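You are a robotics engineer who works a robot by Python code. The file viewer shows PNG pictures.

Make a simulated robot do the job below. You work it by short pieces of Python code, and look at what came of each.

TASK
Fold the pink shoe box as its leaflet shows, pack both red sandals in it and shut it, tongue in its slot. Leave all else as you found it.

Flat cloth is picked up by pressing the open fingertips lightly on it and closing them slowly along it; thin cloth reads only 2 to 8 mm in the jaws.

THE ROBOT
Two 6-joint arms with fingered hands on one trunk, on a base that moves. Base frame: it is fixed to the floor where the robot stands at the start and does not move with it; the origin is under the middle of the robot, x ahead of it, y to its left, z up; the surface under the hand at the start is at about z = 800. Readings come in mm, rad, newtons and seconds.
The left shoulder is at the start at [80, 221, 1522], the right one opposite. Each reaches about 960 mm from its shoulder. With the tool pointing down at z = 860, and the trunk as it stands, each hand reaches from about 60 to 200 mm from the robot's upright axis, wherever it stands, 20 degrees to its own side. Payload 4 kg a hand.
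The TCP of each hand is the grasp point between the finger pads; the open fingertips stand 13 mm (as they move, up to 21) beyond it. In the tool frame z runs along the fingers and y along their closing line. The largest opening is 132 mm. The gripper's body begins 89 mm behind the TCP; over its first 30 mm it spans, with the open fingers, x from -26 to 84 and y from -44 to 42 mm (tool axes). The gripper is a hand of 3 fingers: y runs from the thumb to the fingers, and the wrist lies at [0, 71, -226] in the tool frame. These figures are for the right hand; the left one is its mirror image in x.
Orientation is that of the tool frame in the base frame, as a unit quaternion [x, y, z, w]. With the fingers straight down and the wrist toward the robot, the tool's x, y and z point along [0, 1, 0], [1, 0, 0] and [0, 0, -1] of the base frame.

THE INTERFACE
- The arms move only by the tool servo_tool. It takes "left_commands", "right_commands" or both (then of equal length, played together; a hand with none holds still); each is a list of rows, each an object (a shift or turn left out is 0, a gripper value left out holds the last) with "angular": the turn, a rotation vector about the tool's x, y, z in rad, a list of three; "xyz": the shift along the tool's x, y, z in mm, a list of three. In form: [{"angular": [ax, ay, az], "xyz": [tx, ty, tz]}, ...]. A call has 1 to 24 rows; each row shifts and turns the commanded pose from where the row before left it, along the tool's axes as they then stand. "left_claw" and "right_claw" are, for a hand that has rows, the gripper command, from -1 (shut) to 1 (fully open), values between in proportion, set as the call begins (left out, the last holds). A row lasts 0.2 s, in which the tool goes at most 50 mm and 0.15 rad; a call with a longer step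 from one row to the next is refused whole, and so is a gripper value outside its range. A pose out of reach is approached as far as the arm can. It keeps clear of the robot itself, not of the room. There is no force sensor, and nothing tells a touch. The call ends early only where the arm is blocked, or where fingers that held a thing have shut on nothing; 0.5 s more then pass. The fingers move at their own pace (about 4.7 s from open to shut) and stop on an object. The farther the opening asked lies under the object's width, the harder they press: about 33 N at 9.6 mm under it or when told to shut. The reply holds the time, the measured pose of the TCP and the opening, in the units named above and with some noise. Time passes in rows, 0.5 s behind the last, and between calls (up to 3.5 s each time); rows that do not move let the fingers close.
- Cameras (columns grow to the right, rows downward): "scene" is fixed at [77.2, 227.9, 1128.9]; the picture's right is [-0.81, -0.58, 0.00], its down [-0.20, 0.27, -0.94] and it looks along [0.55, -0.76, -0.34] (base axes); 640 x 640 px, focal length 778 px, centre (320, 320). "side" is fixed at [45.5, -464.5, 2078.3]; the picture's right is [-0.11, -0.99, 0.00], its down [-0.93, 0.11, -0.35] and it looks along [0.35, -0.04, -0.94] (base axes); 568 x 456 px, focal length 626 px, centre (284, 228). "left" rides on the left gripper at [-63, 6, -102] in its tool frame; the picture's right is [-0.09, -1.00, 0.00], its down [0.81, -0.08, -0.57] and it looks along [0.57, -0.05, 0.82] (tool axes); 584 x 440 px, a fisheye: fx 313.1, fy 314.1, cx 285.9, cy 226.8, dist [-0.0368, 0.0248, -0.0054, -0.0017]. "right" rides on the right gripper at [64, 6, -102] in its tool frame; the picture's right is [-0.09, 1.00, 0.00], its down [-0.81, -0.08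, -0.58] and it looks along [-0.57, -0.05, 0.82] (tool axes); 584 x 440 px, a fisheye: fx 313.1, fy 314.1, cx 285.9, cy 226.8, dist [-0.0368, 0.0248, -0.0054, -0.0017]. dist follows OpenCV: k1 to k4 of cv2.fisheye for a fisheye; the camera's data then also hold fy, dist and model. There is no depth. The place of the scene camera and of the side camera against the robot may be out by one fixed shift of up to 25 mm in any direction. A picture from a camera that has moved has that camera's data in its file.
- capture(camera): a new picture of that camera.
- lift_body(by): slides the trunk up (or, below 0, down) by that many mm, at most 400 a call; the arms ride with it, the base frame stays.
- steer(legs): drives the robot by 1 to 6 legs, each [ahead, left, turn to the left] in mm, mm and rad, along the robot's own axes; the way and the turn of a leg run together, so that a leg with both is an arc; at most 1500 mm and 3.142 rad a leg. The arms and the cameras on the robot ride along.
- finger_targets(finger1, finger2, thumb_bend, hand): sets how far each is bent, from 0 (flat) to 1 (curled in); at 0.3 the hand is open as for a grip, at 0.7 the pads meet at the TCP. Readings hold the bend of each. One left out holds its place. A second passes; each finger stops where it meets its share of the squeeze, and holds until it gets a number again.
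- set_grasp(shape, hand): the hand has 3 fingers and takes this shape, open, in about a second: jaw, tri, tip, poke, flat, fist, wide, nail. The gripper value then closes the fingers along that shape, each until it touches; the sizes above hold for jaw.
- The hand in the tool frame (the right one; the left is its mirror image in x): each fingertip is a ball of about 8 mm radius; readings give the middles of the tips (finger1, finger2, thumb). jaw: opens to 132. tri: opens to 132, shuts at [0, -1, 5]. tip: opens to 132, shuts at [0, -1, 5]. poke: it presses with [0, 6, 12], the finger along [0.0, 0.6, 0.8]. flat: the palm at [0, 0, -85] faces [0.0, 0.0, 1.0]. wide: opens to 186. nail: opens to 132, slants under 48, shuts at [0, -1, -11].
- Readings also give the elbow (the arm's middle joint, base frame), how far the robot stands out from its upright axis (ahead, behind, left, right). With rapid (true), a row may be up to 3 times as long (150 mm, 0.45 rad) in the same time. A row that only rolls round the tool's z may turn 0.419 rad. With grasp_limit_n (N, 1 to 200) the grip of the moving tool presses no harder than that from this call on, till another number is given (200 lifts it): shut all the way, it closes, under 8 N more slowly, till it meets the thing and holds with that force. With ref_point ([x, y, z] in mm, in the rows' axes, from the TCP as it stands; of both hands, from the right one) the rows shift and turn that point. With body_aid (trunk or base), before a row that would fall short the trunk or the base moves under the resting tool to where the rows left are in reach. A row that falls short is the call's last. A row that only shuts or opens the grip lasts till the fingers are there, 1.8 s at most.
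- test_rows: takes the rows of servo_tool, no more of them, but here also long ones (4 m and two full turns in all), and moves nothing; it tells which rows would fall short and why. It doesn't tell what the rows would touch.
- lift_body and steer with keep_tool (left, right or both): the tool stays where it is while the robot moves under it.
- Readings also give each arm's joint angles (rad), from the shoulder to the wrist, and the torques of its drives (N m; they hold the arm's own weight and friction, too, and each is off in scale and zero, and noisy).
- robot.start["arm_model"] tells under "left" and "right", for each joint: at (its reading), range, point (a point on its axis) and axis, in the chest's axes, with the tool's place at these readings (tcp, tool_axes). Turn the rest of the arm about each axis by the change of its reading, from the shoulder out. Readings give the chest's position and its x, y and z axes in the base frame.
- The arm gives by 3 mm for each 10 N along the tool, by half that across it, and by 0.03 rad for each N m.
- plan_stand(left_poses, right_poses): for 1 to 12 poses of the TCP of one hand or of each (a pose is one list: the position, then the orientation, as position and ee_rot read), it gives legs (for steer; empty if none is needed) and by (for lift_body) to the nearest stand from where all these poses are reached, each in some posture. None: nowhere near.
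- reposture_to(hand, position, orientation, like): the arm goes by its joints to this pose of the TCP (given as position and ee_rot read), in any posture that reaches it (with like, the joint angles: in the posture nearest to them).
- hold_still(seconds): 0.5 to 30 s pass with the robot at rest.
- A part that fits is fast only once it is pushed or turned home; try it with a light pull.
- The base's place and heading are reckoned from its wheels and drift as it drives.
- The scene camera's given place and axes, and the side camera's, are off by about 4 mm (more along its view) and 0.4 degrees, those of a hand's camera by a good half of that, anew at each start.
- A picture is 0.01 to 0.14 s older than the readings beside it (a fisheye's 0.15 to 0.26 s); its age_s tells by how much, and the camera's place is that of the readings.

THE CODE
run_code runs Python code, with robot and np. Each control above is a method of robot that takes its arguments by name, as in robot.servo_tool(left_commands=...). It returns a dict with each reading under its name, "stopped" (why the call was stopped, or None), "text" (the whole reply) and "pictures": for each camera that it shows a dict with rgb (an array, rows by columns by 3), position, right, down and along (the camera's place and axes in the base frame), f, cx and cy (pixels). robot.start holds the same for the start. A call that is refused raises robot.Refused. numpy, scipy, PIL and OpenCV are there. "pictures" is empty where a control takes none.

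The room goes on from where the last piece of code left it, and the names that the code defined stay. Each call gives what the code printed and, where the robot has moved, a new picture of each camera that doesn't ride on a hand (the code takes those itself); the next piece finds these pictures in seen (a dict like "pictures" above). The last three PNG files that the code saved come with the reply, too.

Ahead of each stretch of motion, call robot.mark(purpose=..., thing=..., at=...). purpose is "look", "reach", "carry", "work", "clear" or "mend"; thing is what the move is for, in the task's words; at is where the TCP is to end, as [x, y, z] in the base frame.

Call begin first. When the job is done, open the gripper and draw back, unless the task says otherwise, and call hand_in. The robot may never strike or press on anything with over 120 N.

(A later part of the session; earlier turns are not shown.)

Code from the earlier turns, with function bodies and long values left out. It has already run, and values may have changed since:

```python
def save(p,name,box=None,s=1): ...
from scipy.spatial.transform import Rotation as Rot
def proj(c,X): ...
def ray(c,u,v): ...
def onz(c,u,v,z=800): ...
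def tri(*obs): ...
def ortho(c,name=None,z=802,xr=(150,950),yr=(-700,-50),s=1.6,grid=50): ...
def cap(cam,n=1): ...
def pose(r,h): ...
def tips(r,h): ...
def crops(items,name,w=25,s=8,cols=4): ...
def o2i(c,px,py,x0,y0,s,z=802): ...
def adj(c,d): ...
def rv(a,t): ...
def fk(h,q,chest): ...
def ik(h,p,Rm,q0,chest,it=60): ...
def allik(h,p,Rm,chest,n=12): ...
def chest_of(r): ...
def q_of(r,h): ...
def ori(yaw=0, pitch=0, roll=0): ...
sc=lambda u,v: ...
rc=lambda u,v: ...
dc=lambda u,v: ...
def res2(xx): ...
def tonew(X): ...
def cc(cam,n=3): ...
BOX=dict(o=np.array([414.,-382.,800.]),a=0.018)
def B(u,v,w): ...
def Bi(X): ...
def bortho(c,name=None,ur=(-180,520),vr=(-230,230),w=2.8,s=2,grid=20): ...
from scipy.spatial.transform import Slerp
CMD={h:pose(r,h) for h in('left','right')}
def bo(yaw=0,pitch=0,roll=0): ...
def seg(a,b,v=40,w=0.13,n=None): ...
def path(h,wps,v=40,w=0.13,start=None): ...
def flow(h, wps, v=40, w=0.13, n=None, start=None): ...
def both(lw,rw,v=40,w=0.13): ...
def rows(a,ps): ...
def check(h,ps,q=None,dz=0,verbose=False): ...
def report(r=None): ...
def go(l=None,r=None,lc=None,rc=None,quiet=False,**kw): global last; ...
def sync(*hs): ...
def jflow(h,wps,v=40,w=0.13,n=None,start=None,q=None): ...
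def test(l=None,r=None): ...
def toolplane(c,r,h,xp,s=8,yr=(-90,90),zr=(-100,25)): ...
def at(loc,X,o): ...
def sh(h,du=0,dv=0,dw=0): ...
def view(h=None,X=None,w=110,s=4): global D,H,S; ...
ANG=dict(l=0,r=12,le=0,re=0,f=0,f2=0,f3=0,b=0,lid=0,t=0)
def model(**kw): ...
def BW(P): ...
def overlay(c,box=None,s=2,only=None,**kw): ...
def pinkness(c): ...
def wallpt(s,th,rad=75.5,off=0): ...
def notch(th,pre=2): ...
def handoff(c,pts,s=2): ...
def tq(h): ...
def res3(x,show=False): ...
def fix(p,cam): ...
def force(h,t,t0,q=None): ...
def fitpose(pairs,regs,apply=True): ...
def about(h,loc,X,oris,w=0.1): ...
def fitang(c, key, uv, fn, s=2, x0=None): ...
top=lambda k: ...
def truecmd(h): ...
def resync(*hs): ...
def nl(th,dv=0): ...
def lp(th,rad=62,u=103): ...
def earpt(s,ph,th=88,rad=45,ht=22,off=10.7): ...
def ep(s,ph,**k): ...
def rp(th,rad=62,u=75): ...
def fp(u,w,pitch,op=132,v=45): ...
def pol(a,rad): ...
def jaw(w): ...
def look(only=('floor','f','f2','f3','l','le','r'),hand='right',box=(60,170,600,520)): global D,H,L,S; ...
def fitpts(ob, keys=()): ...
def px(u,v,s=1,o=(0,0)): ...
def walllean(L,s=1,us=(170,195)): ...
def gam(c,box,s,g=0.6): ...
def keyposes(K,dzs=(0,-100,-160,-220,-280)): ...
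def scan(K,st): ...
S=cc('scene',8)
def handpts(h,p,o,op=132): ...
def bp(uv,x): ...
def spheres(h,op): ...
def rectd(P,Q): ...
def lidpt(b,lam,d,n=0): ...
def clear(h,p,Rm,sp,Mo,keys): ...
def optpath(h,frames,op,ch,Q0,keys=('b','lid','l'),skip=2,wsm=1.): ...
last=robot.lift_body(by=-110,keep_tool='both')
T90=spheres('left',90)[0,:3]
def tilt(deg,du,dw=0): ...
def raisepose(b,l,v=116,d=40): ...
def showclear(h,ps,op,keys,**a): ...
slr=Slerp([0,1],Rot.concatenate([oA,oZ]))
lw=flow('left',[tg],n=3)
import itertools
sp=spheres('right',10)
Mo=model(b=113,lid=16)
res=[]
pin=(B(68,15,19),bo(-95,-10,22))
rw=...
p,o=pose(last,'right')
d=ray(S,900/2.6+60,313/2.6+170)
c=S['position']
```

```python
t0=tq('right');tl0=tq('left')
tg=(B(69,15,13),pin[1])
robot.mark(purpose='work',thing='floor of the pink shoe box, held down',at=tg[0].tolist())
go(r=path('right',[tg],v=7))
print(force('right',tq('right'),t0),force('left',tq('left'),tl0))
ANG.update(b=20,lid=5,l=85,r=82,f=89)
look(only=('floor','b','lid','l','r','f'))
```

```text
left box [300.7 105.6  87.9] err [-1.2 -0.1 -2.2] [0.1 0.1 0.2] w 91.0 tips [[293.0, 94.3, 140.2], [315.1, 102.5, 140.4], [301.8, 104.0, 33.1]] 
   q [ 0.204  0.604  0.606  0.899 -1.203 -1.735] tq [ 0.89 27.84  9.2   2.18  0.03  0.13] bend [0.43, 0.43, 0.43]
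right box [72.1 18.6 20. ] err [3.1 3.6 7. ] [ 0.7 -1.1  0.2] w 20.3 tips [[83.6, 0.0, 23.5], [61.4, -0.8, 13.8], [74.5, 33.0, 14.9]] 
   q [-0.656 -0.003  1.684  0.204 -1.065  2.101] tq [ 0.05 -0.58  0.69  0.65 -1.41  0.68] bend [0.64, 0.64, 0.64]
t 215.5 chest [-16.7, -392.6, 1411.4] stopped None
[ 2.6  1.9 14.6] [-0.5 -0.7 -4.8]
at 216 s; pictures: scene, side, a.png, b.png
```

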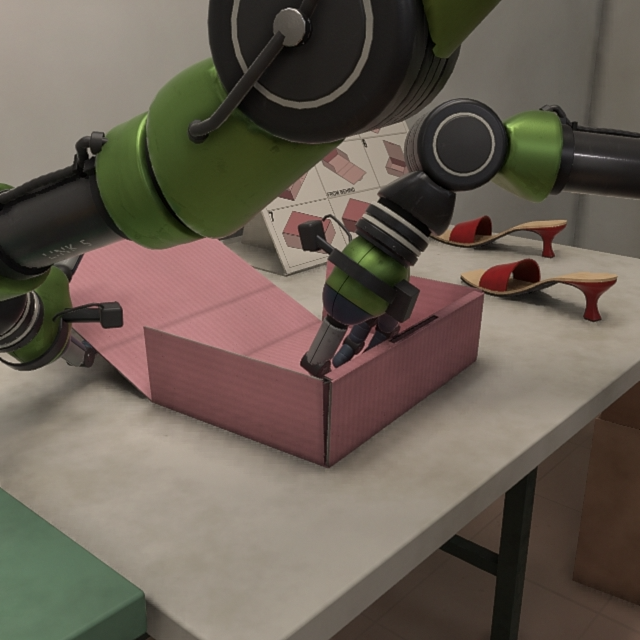

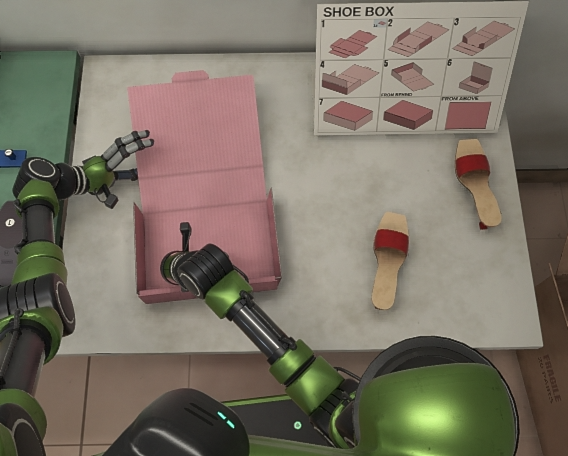

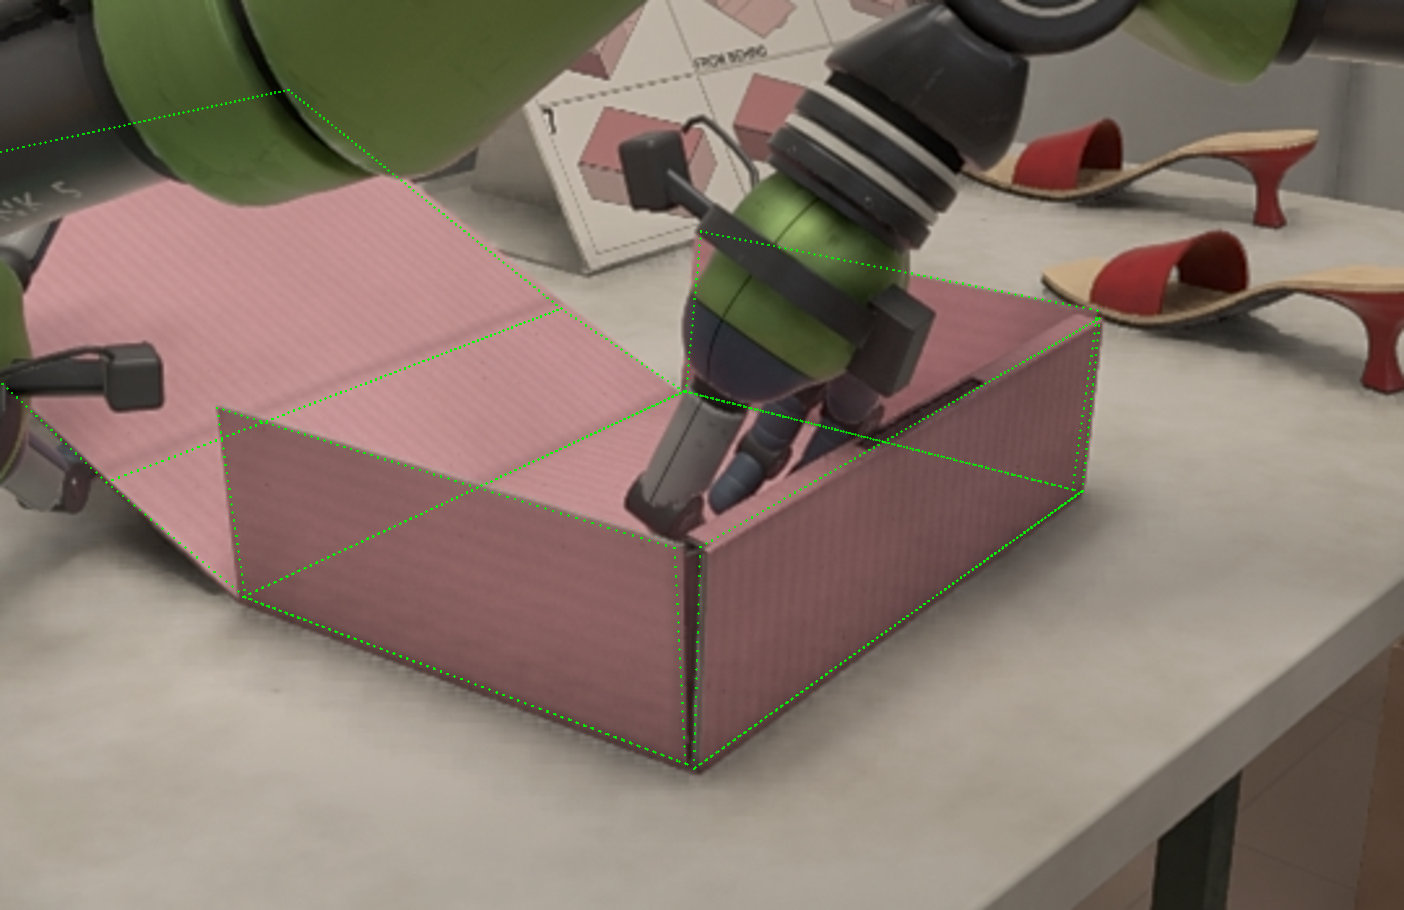

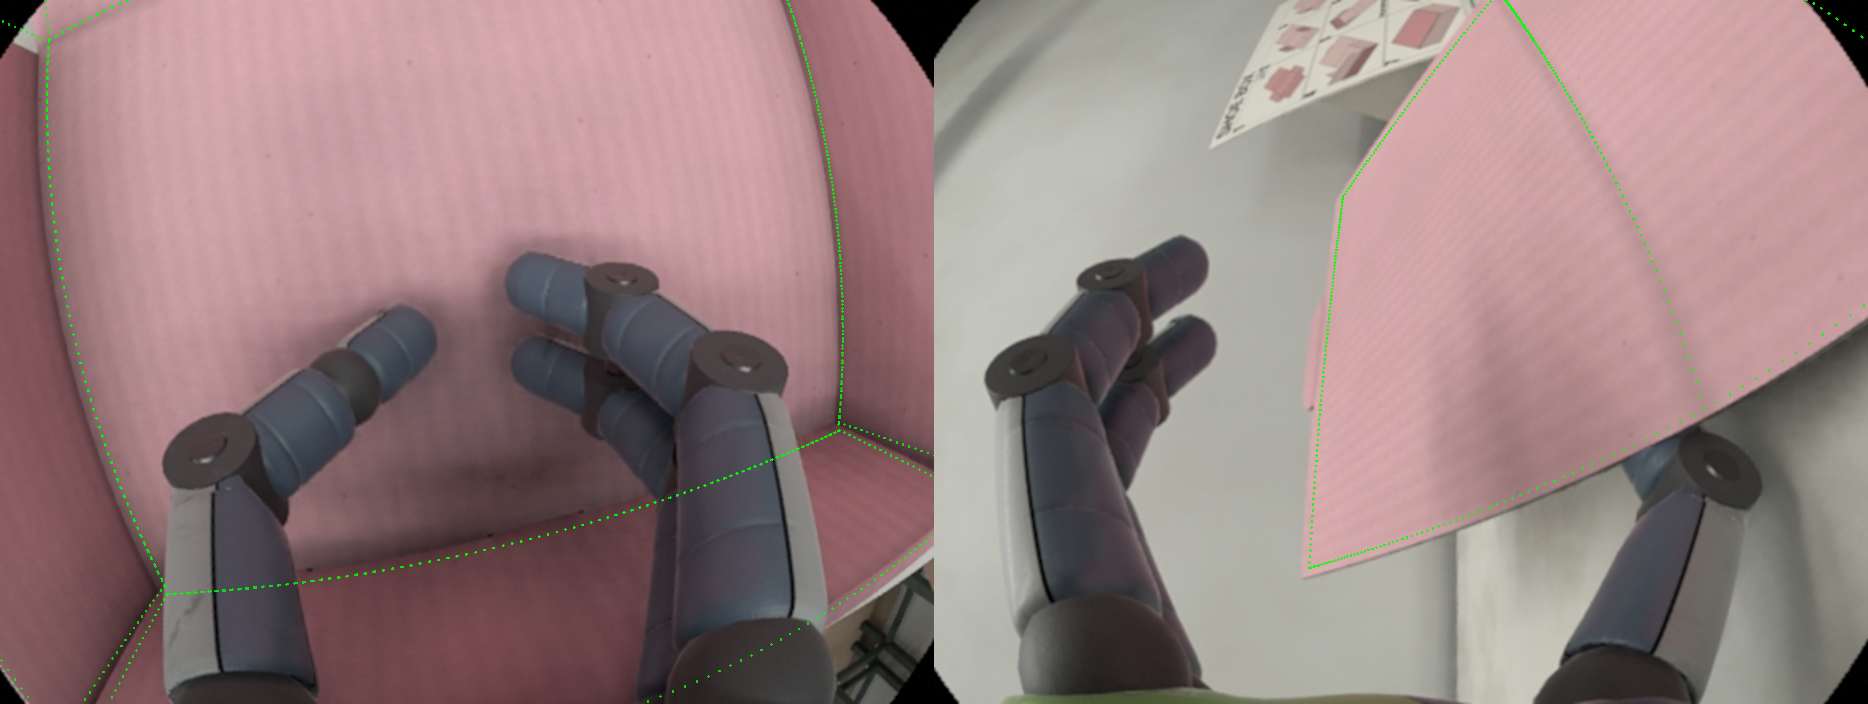

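```python
BOX['a']=0.002
st=[(24,5),(34,7),(46,10),(60,12),(74,13),(86,13)]
lw=flow('left',[raisepose(b,l,104,28) for b,l in st],v=10);check('left',lw)
rw=path('right',[sh('right',dw=-4)],v=2)
robot.mark(purpose='work',thing='back wall and lid of the pink shoe box',at=lw[-1][0].tolist())
go(lw,rw)
print(force('right',tq('right'),t0))
ANG.update(b=86,lid=13)
look(only=('floor','b','lid','l','r','f'))
```

```text
left 15 bad [] 
  min [ 0.21  0.18  0.66  0.89 -1.26 -2.35] max [ 0.27  0.58  1.42  0.98 -1.21 -1.78] end [ 0.27  0.18  1.42  0.98 -1.26 -2.35] step [0.01 0.04 0.1  0.01 0.02 0.05]
left box [170.9 100.7 145.3] err [-2.1 -1.5  0.6] [0.2 0.2 0.2] w 91.3 tips [[125.8, 88.7, 172.5], [142.1, 87.2, 189.6], [210.2, 103.9, 107.5]] 
   q [ 0.271  0.166  1.428  0.976 -1.258 -2.347] tq [ 0.2  16.23  8.95  1.52 -0.23  0.03] bend [0.43, 0.43, 0.42]
right box [71.  16.8 20.9] err [ 1.9  2.3 11.9] [ 0.8 -1.2  0.3] w 19.9 tips [[82.4, -2.0, 24.4], [60.2, -2.6, 14.7], [73.6, 34.2, 13.8]] 
   q [-0.654 -0.005  1.684  0.208 -1.063  2.098] tq [-1.77 -1.08 -2.63  1.59 -0.88  0.74] bend [0.64, 0.64, 0.64]
t 219.4 chest [-20.4, -392.7, 1413.0] stopped None
[-1.9 -5.2 26. ]
at 219 s; pictures: scene, side, a.png, b.png
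```

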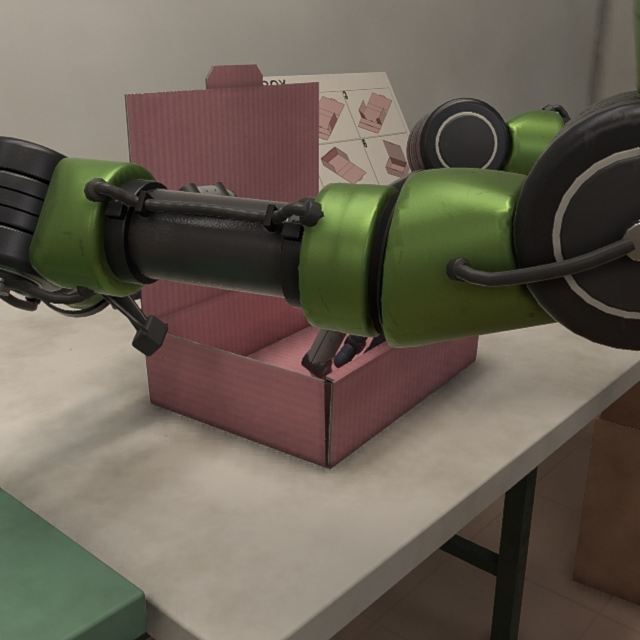

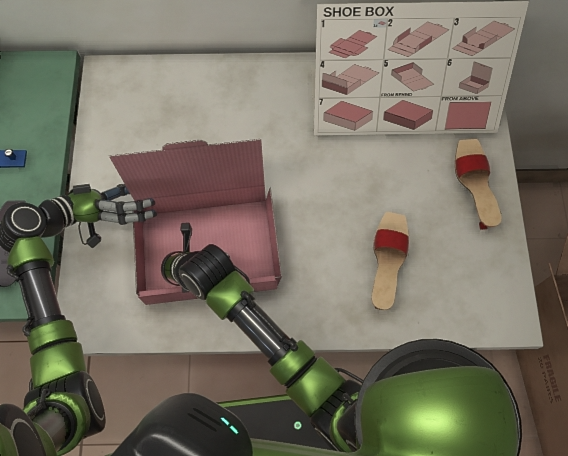

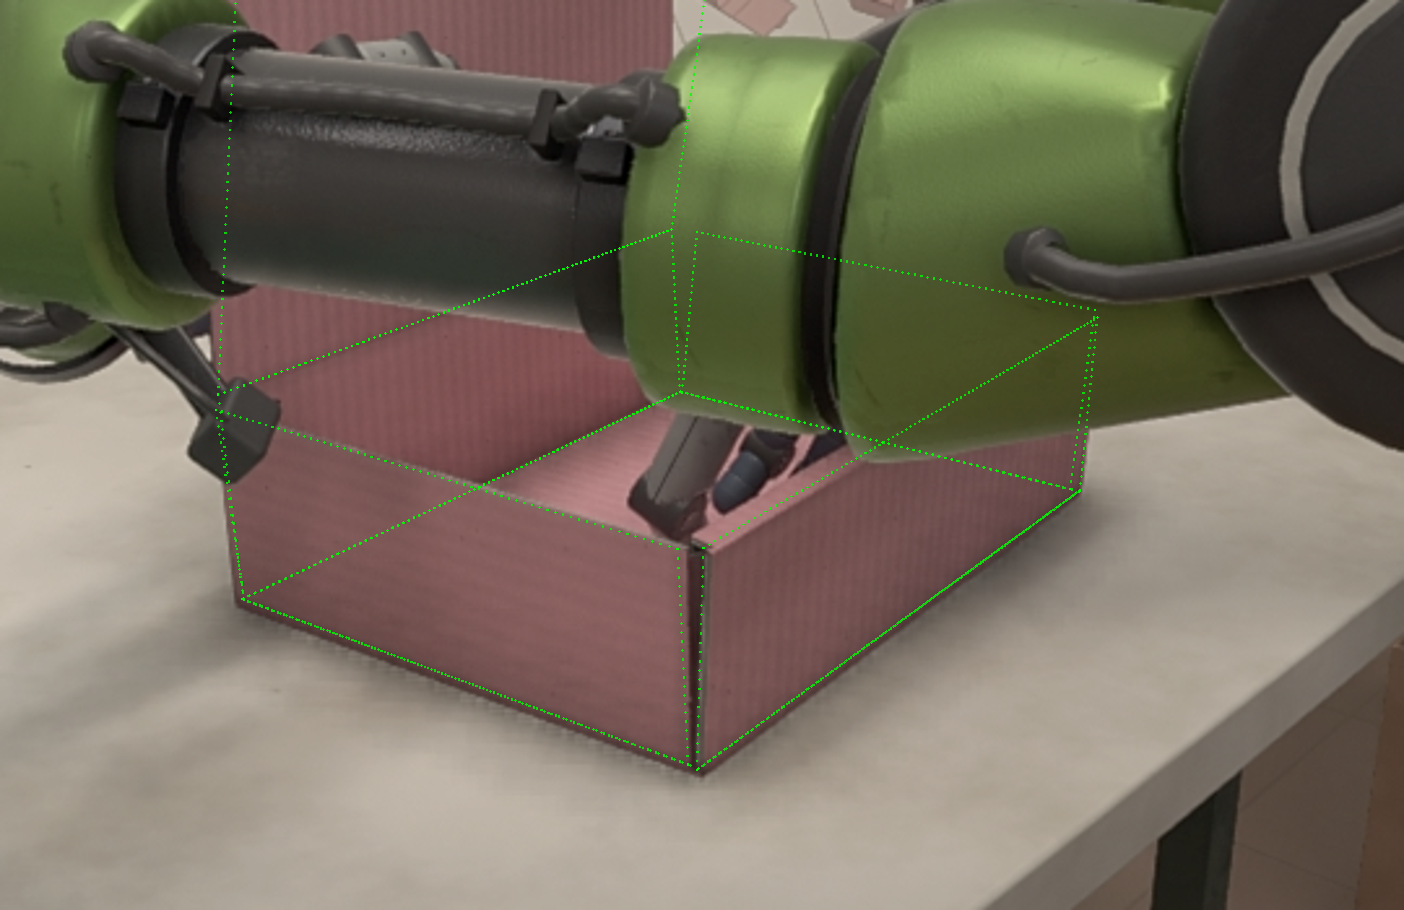

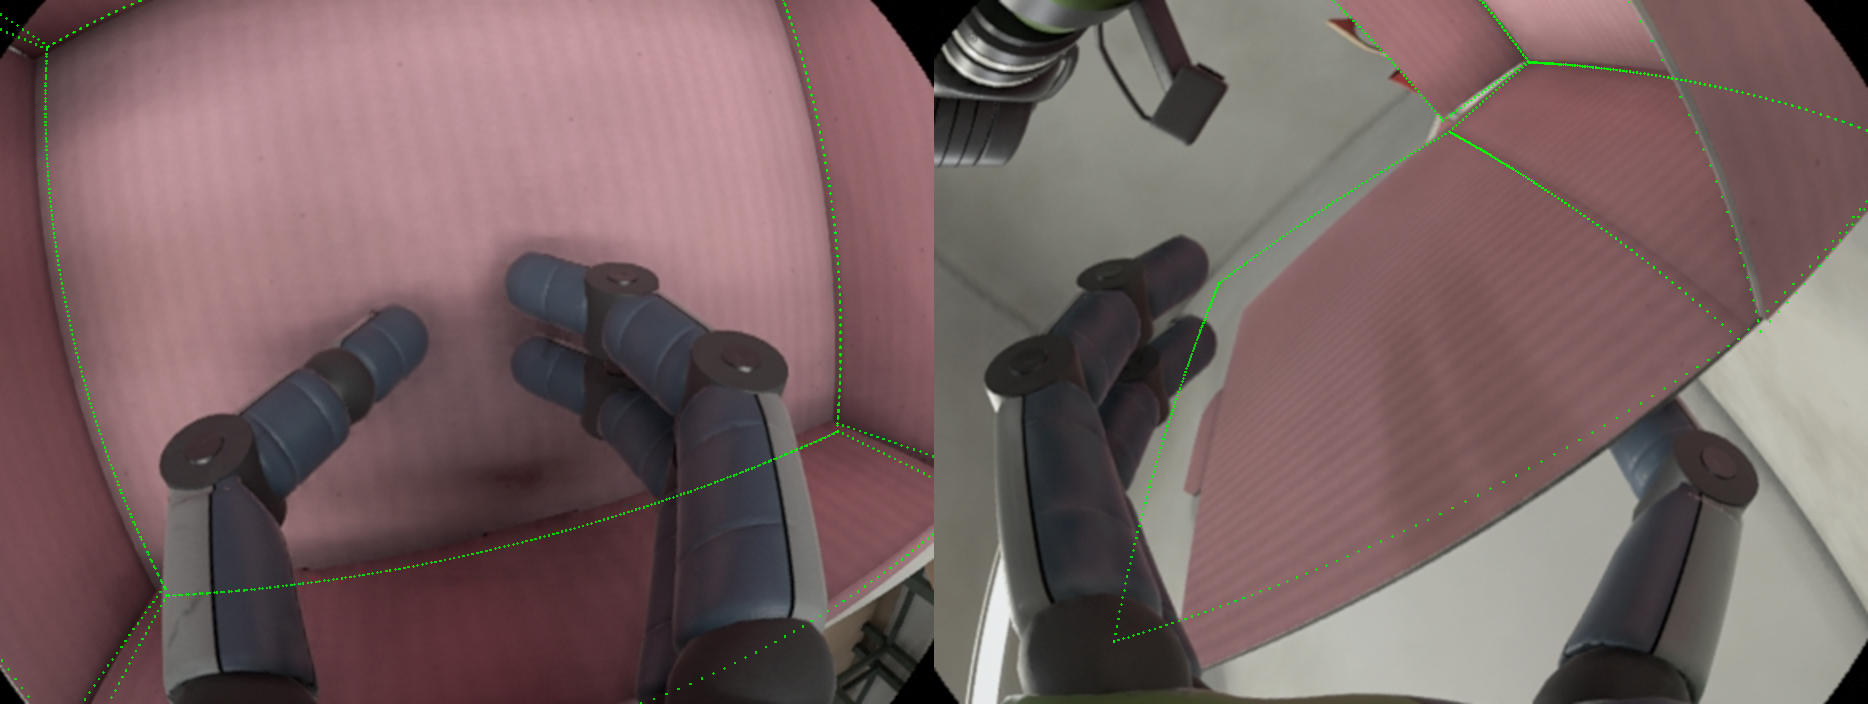

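```python
def raisepose(b,l,v=104,d=28,t=None): return at(T90,B(*np.insert(lidpt(b,l,d,9.4),1,v)),slr(np.clip((b+13-26)/(139-26),0,1)))
tl0=tq('left');ql0=q_of(last,'left')
lw=flow('left',[raisepose(b,3) for b in(96,104)],v=5);check('left',lw)
go(lw)
print(force('right',tq('right'),t0),force('left',tq('left'),tl0))
ANG.update(b=103,lid=3)
look(only=('floor','b','lid','l','r','f'))
```

```text
left 8 bad [] 
  min [ 0.27  0.11  1.41  0.99 -1.25 -2.6 ] max [ 0.29  0.17  1.47  1.05 -1.24 -2.39] end [ 0.29  0.11  1.47  1.05 -1.24 -2.6 ] step [0.   0.01 0.01 0.01 0.   0.03]
left box [141.4 103.6 136.1] err [ 3.1 -0.1  1.1] [ 0.4 -1.   0.3] w 93.0 tips [[90.8, 94.3, 152.5], [102.9, 90.4, 172.4], [189.9, 105.0, 106.4]] 
   q [ 0.297  0.098  1.491  1.056 -1.236 -2.613] tq [-1.11  6.86  4.96  0.05 -2.68 -0.13] bend [0.43, 0.43, 0.42]
right box [69.5 16.4 20.1] err [ 0.4  1.9 11.1] [ 0.9 -1.1  0.4] w 22.5 tips [[81.0, -2.3, 23.6], [58.8, -3.0, 13.9], [73.0, 34.9, 13.5]] 
   q [-0.654 -0.005  1.686  0.213 -1.065  2.096] tq [-0.81  0.06 -2.25  1.02 -0.48  0.48] bend [0.64, 0.64, 0.63]
t 221.7 chest [-20.1, -392.6, 1413.0] stopped None
[-4.8 -4.5 25.9] [11.1  1.3  6.9]
at 222 s; pictures: scene, side, a.png, b.png
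```

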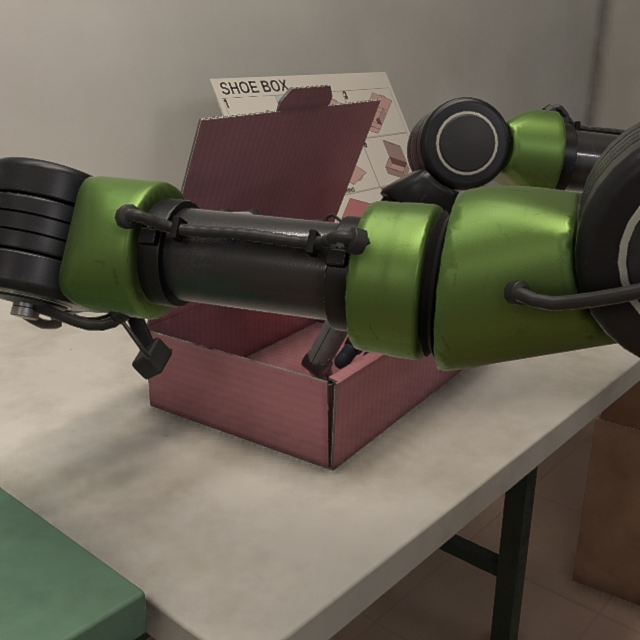

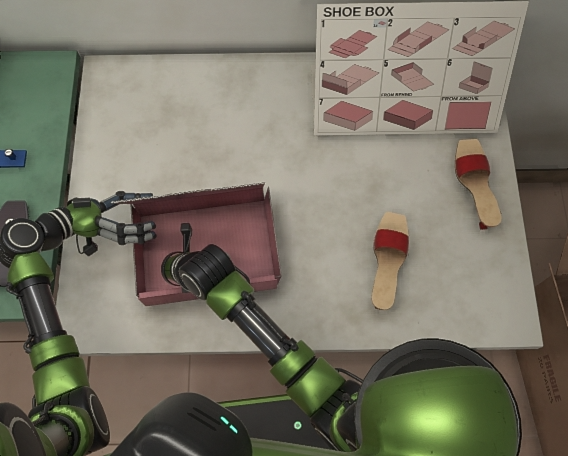

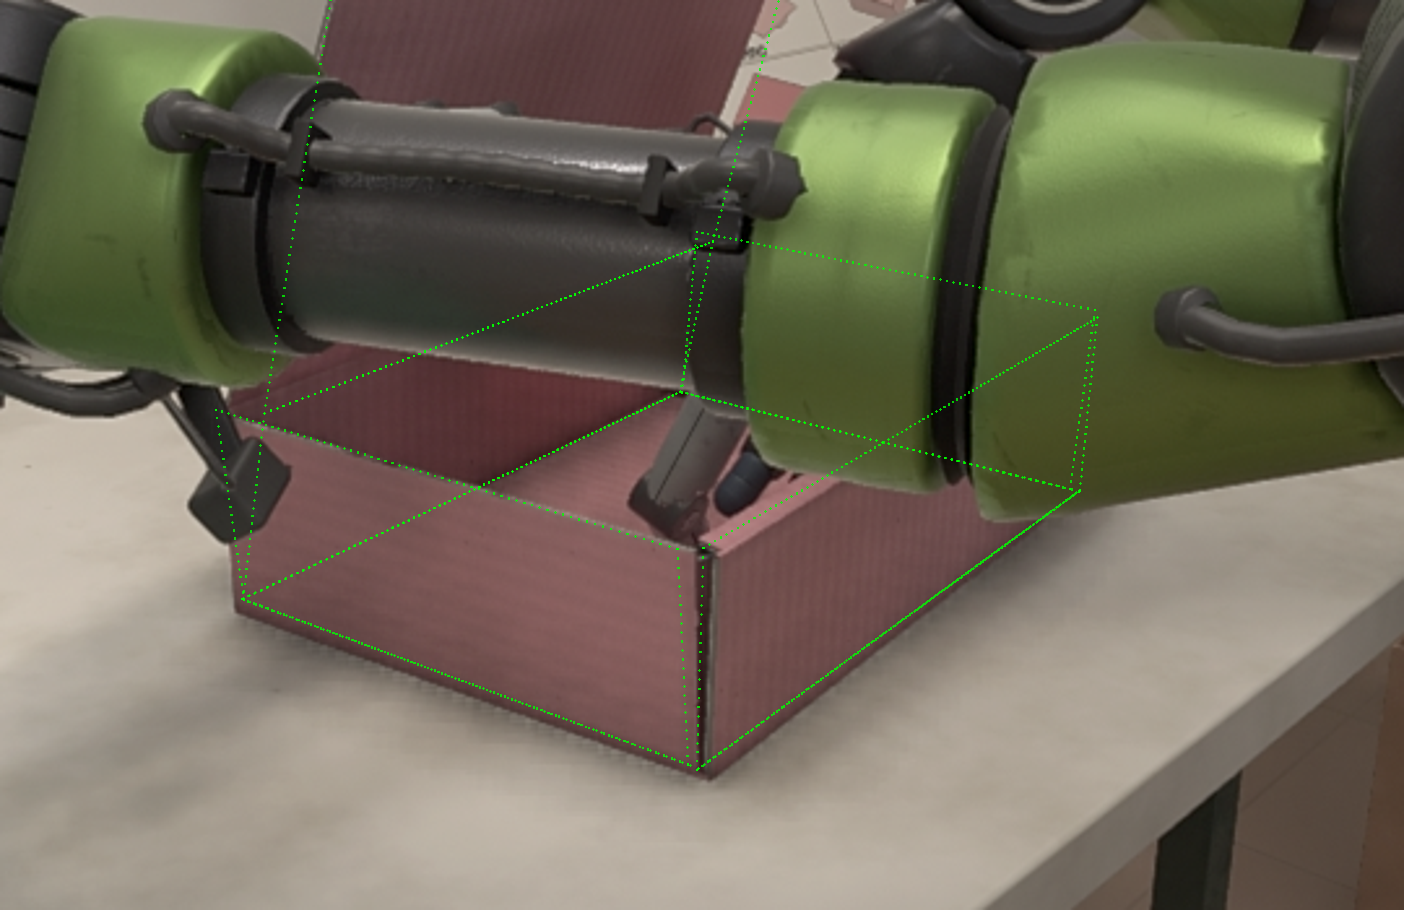

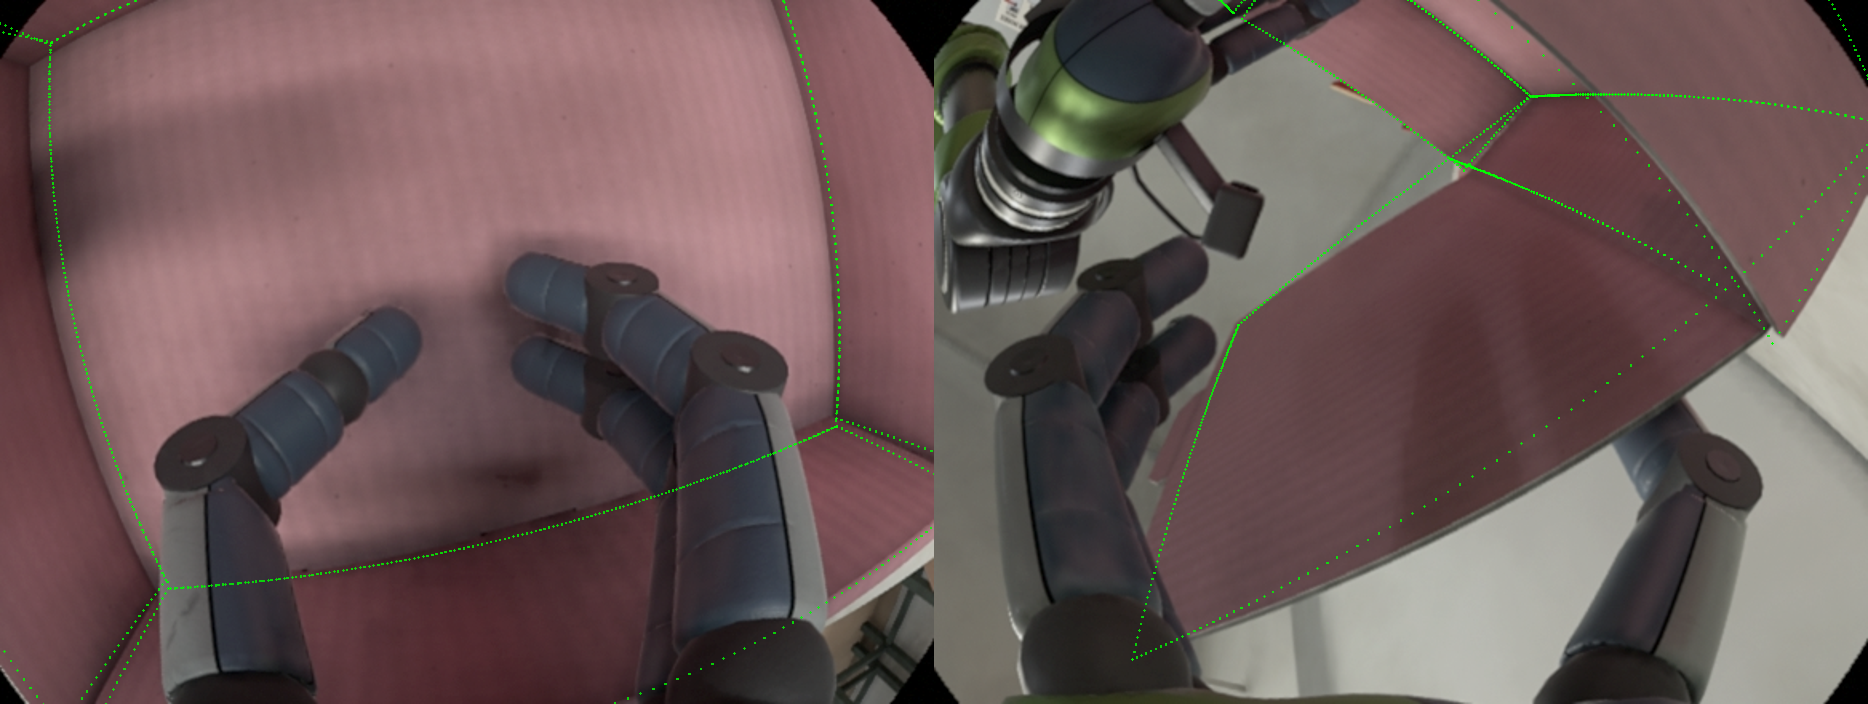

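```python
S=cc('scene',6);D=cc('side',6);L=cc('left',3);H=cc('right',3)
save(gam(S,(130,60,490,490),3.2,.7),'a.png');save(gam(D,(110,160,310,320),7,.7),'b.png');save(np.hstack([gam(H,(0,0,584,440),1.6),gam(L,(0,0,584,440),1.6)]),'c.png')
```

```text
at 222 s; pictures: a.png, b.png, c.png
```

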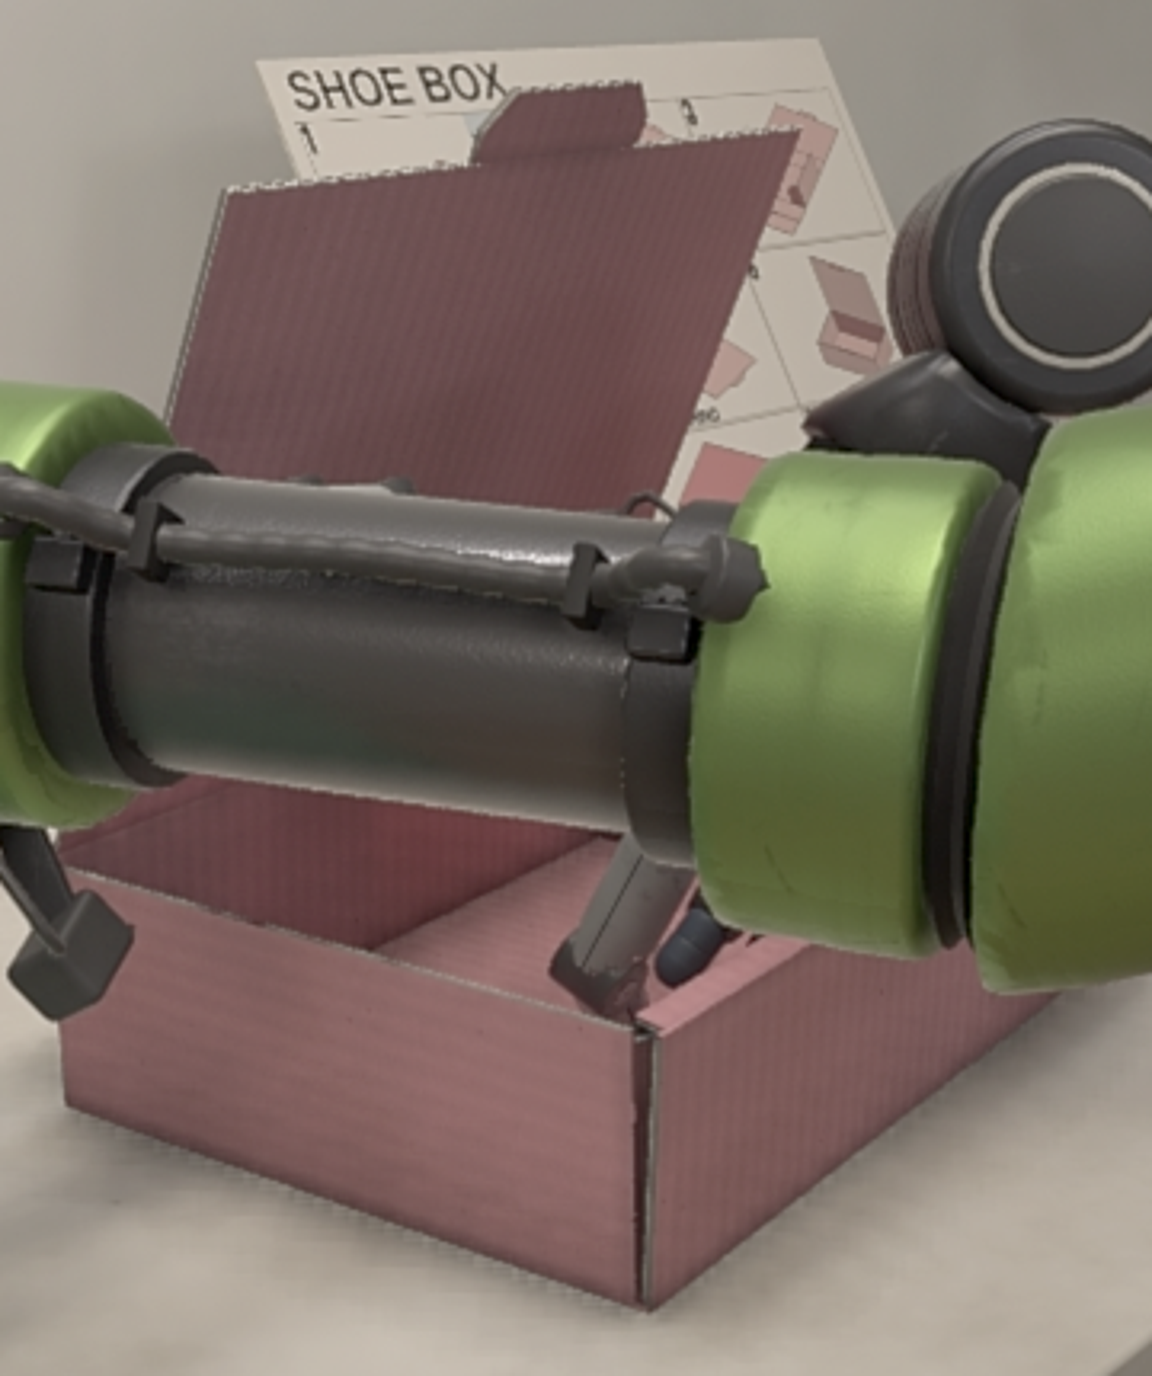

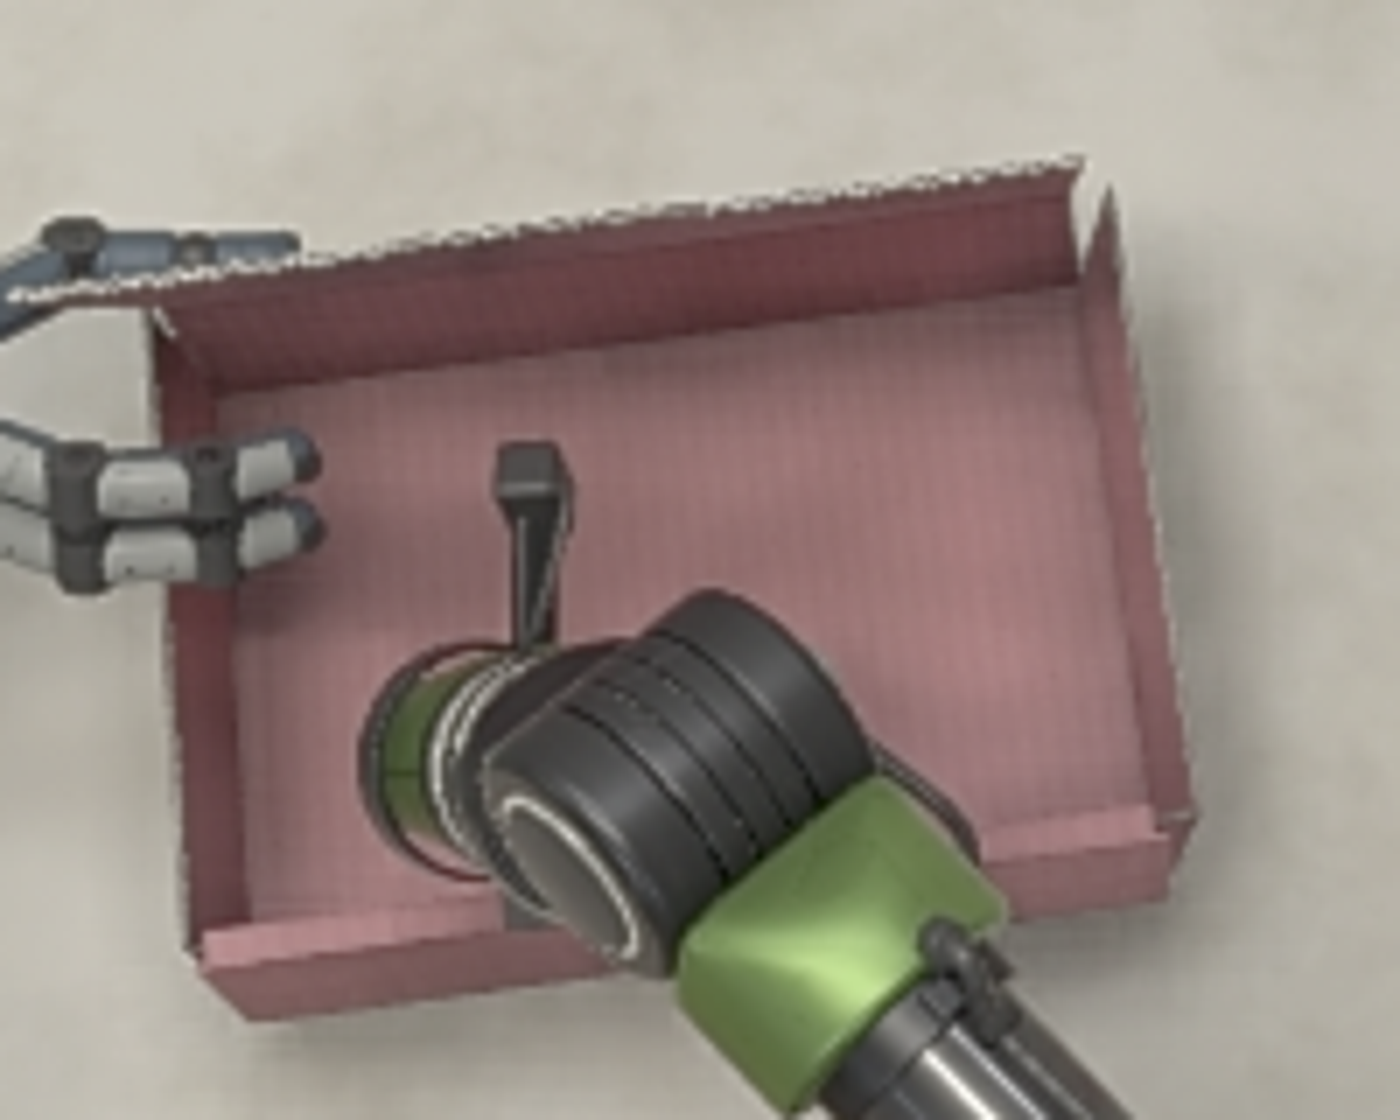

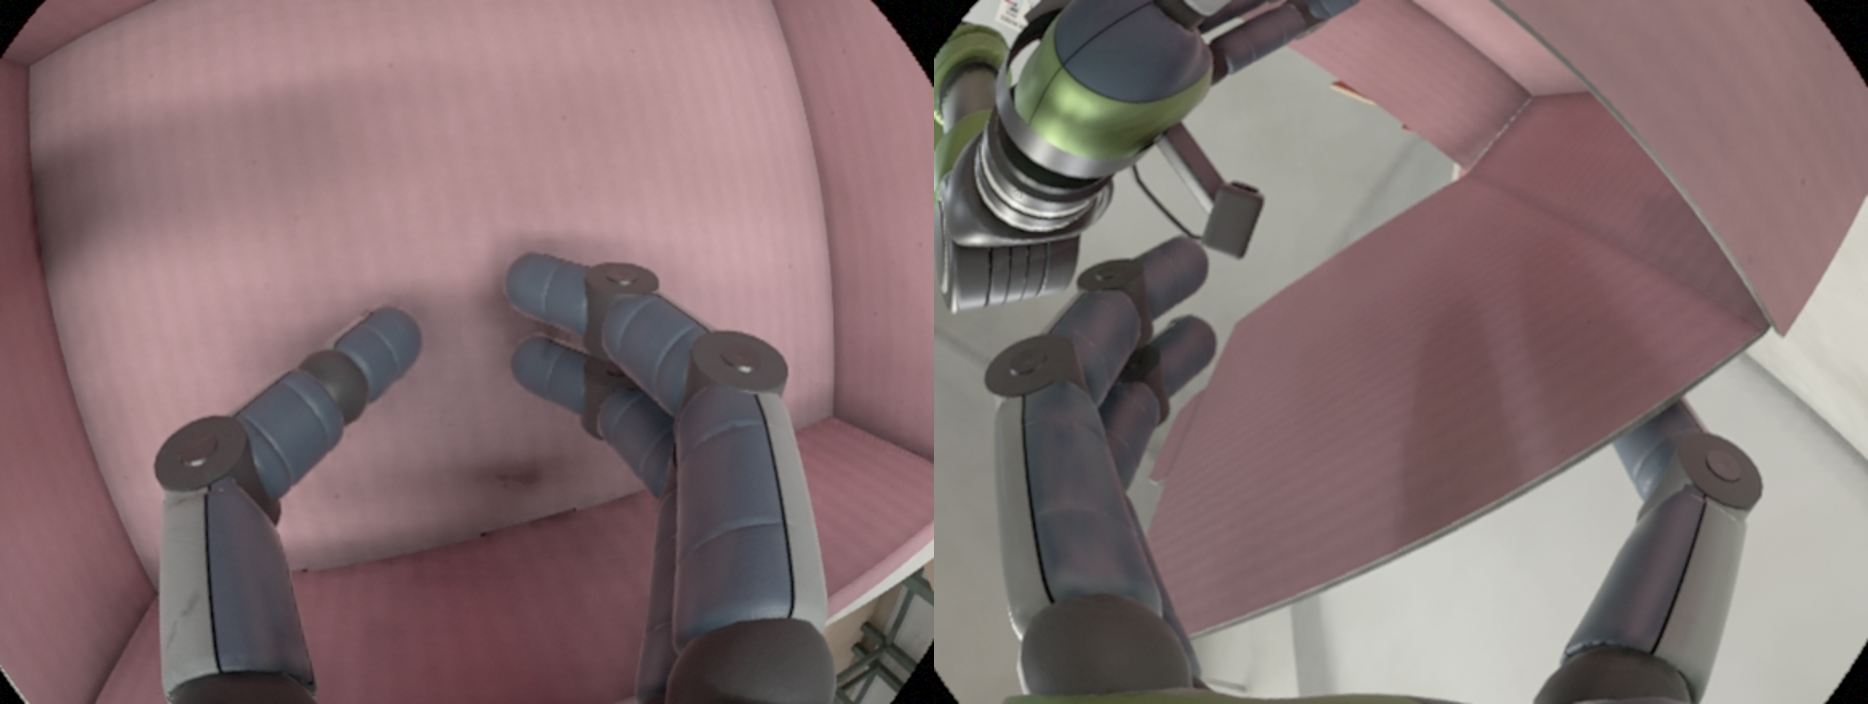

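```python
sS=lambda x,y:(130+x/3.2-.5,60+y/3.2-.5);sD=lambda x,y:(110+x/7-.5,160+y/7-.5);sH=lambda x,y:(x/1.6-.5,y/1.6-.5);sL=lambda x,y:((x-934)/1.6-.5,y/1.6-.5)
ANG.update(b=91,lid=20)
fitpts([(S,sS(650,1308),(0,138,1.4)),(S,sS(66,1103),(200,138,1.4)),(S,sS(224,190),lambda m:m['lid'][1]),(S,sS(800,128),lambda m:m['lid'][2]),(S,sS(632,1028),lambda m:m['l'][3]),(S,sS(657,1033),lambda m:m['f'][1]),
(D,sD(1109,186),lambda m:m['r'][2]),(D,sD(1196,818),lambda m:m['r'][3]),(D,sD(1168,897),(0,-138,1.4)),(D,sD(248,1021),(0,138,1.4)),(D,sD(187,948),lambda m:m['l'][3]),(D,sD(10,297),lambda m:m['lid'][1]),(D,sD(1085,160),lambda m:m['lid'][2]),
(L,sL(1782,337),lambda m:m['l'][2]),(L,sL(1767,328),lambda m:m['lid'][0]),(L,sL(1237,323),lambda m:m['lid'][2]),(L,sL(1533,96),(200,-136,2.7)),(H,sH(29,66),(199.6,135.6,2.7))],('b','lid','l','r','f'))
for b,l,d,y,p in((91,20,130,-90,-78),(70,5,130,-80,-78),(50,0,130,-65,-78),(35,0,130,-55,-78),(35,0,110,-60,-78),(91,44,140,-90,-60),(91,70,140,-90,-40),(91,88,140,-90,-25),(91,88,10,-90,-25)):
    ps=at(T90,B(*np.insert(lidpt(b,l,d,9.4),1,108)),bo(y,p));s_,c=showclear('left',ps,90,('b','lid','l'),b=b,lid=l)
    print(b,l,d,c['lid'][:5].round(0),c['lid'][5:].min().round(0),[q for q in allik('left',*ps,chest_of(last),5) if q[4]<0])
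```

```text
[ 380.27 -366.1     2.89   93.35   18.     88.09   82.66   88.73] res [-1.6  2.2 -0.4  2.  -0.   1.  -1.1 -0.1 -0.2  1.9 -0.6  2.1 -0.4 -0.4  0.2 -1.6  0.6 -0.6  0.4  0.   0.3 -0.3 -0.2 -0.1  0.5 -0.6 -1.6  1.8 -4.4  2.1 -1.
 -0.3  1.3  0.9  1.3  2.5]
91 20 130 [-0. -1. -1.  1.  9.] 19.0 []
70 5 130 [-0. -3. -7. -5.  5.] 16.0 [array([ 0.21,  0.53,  1.31,  0.68, -1.79, -1.4 ])]
50 0 130 [  0.  -6. -11.  -6.   4.] 15.0 [array([ 0.17,  0.58,  1.11,  0.63, -1.49, -1.27])]
35 0 130 [  0.  -6. -11.  -7.   2.] 11.0 [array([ 0.14,  0.6 ,  0.96,  0.6 , -1.26, -1.18])]
35 0 110 [  0.  -5. -11.  -8.   2.] 12.0 [array([ 0.16,  0.6 ,  0.91,  0.63, -1.29, -1.29])]
91 44 140 [ 0.  2.  5.  8. 15.] 23.0 []
91 70 140 [-0.  7. 14. 21. 28.] 37.0 []
91 88 140 [ 0.  9. 19. 28. 37.] 45.0 []
91 88 10 [ 0.  9. 19. 28. 37.] 45.0 [array([-0.19,  0.4 ,  1.47, -0.27, -1.92, -1.44])]
at 222 s; pictures: none, as the robot has not moved
```

```python
def lidpose(b,l,d,o,v=106,n=9.4): return at(T90,B(*np.insert(lidpt(b,l,d,n),1,v)),o)
oE=bo(-58,-84);sl2=Slerp([0,1],Rot.concatenate([CMD['left'][1],oE]))
st=[(86,3,32,.15),(72,2,52,.4),(56,1,80,.65),(42,0,105,.85),(30,0,118,1)]
W=[lidpose(b,l,d,sl2(t)) for b,l,d,t in st]
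for (b,l,d,t),ps in zip(st,W):
    s_,c=showclear('left',ps,90,('b','lid','l'),b=b,lid=l);print(b,s_,c['lid'][:5].round(0),c['lid'][5:].min().round(0))
lw=flow('left',W,v=16);check('left',lw)
if test(lw):
    robot.mark(purpose='work',thing='back wall and lid of the pink shoe box',at=lw[-1][0].tolist())
    go(lw)
    ANG.update(b=35,lid=0)
    look(only=('floor','b','lid','l','r','f'))
```

```text
86 {'b': (23, 2), 'lid': (-1, 2), 'l': (27, 3), 'table': (90, 24), 'green': (107, 25)} [ 0. -1. -1. -1.  7.] 17.0
72 {'b': (38, 3), 'lid': (-5, 3), 'l': (50, 4), 'table': (110, 5), 'green': (119, 25)} [ 0. -3. -5. -5.  4.] 14.0
56 {'b': (59, 4), 'lid': (-8, 3), 'l': (76, 24), 'table': (114, 5), 'green': (127, 25)} [-0. -4. -8. -9.  2.] 12.0
42 {'b': (75, 5), 'lid': (-10, 3), 'l': (82, 24), 'table': (104, 5), 'green': (121, 25)} [ -0.  -4.  -9. -11.  -0.] 10.0
30 {'b': (81, 5), 'lid': (-11, 3), 'l': (84, 24), 'table': (80, 5), 'green': (102, 25)} [  0.  -4.  -8. -12.  -2.] 7.0
left 16 bad [] 
  min [ 0.17  0.13  0.75  0.76 -1.27 -2.52] max [ 0.29  0.64  1.44  1.03 -1.16 -1.39] end [ 0.17  0.64  0.75  0.77 -1.16 -1.39] step [0.01 0.05 0.12 0.04 0.04 0.13]
every row is in reach
left box [376.  104.1 144.5] err [ 0.6 -1.3  0.3] [ 0.2 -0.1  0.3] w 91.7 tips [[372.1, 88.4, 196.1], [392.5, 100.4, 196.4], [375.2, 106.1, 89.1]] 
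   q [ 0.176  0.614  0.808  0.754 -1.175 -1.37 ] tq [ 0.68 25.37  8.03  1.04  0.6   0.04] bend [0.43, 0.43, 0.42]
right box [71.7 11.2 19.9] err [-0.5  3.1 10.9] [ 0.9 -1.1  0.3] w 20.5 tips [[82.6, -7.8, 23.4], [60.4, -7.8, 13.6], [75.8, 28.3, 12.8]] 
   q [-0.654 -0.005  1.686  0.213 -1.063  2.096] tq [-0.08 -0.97 -2.71  0.5  -0.96  0.51] bend [0.64, 0.64, 0.64]
t 226.2 chest [-19.5, -393.2, 1412.1] stopped None
at 226 s; pictures: scene, side, a.png, b.png
```

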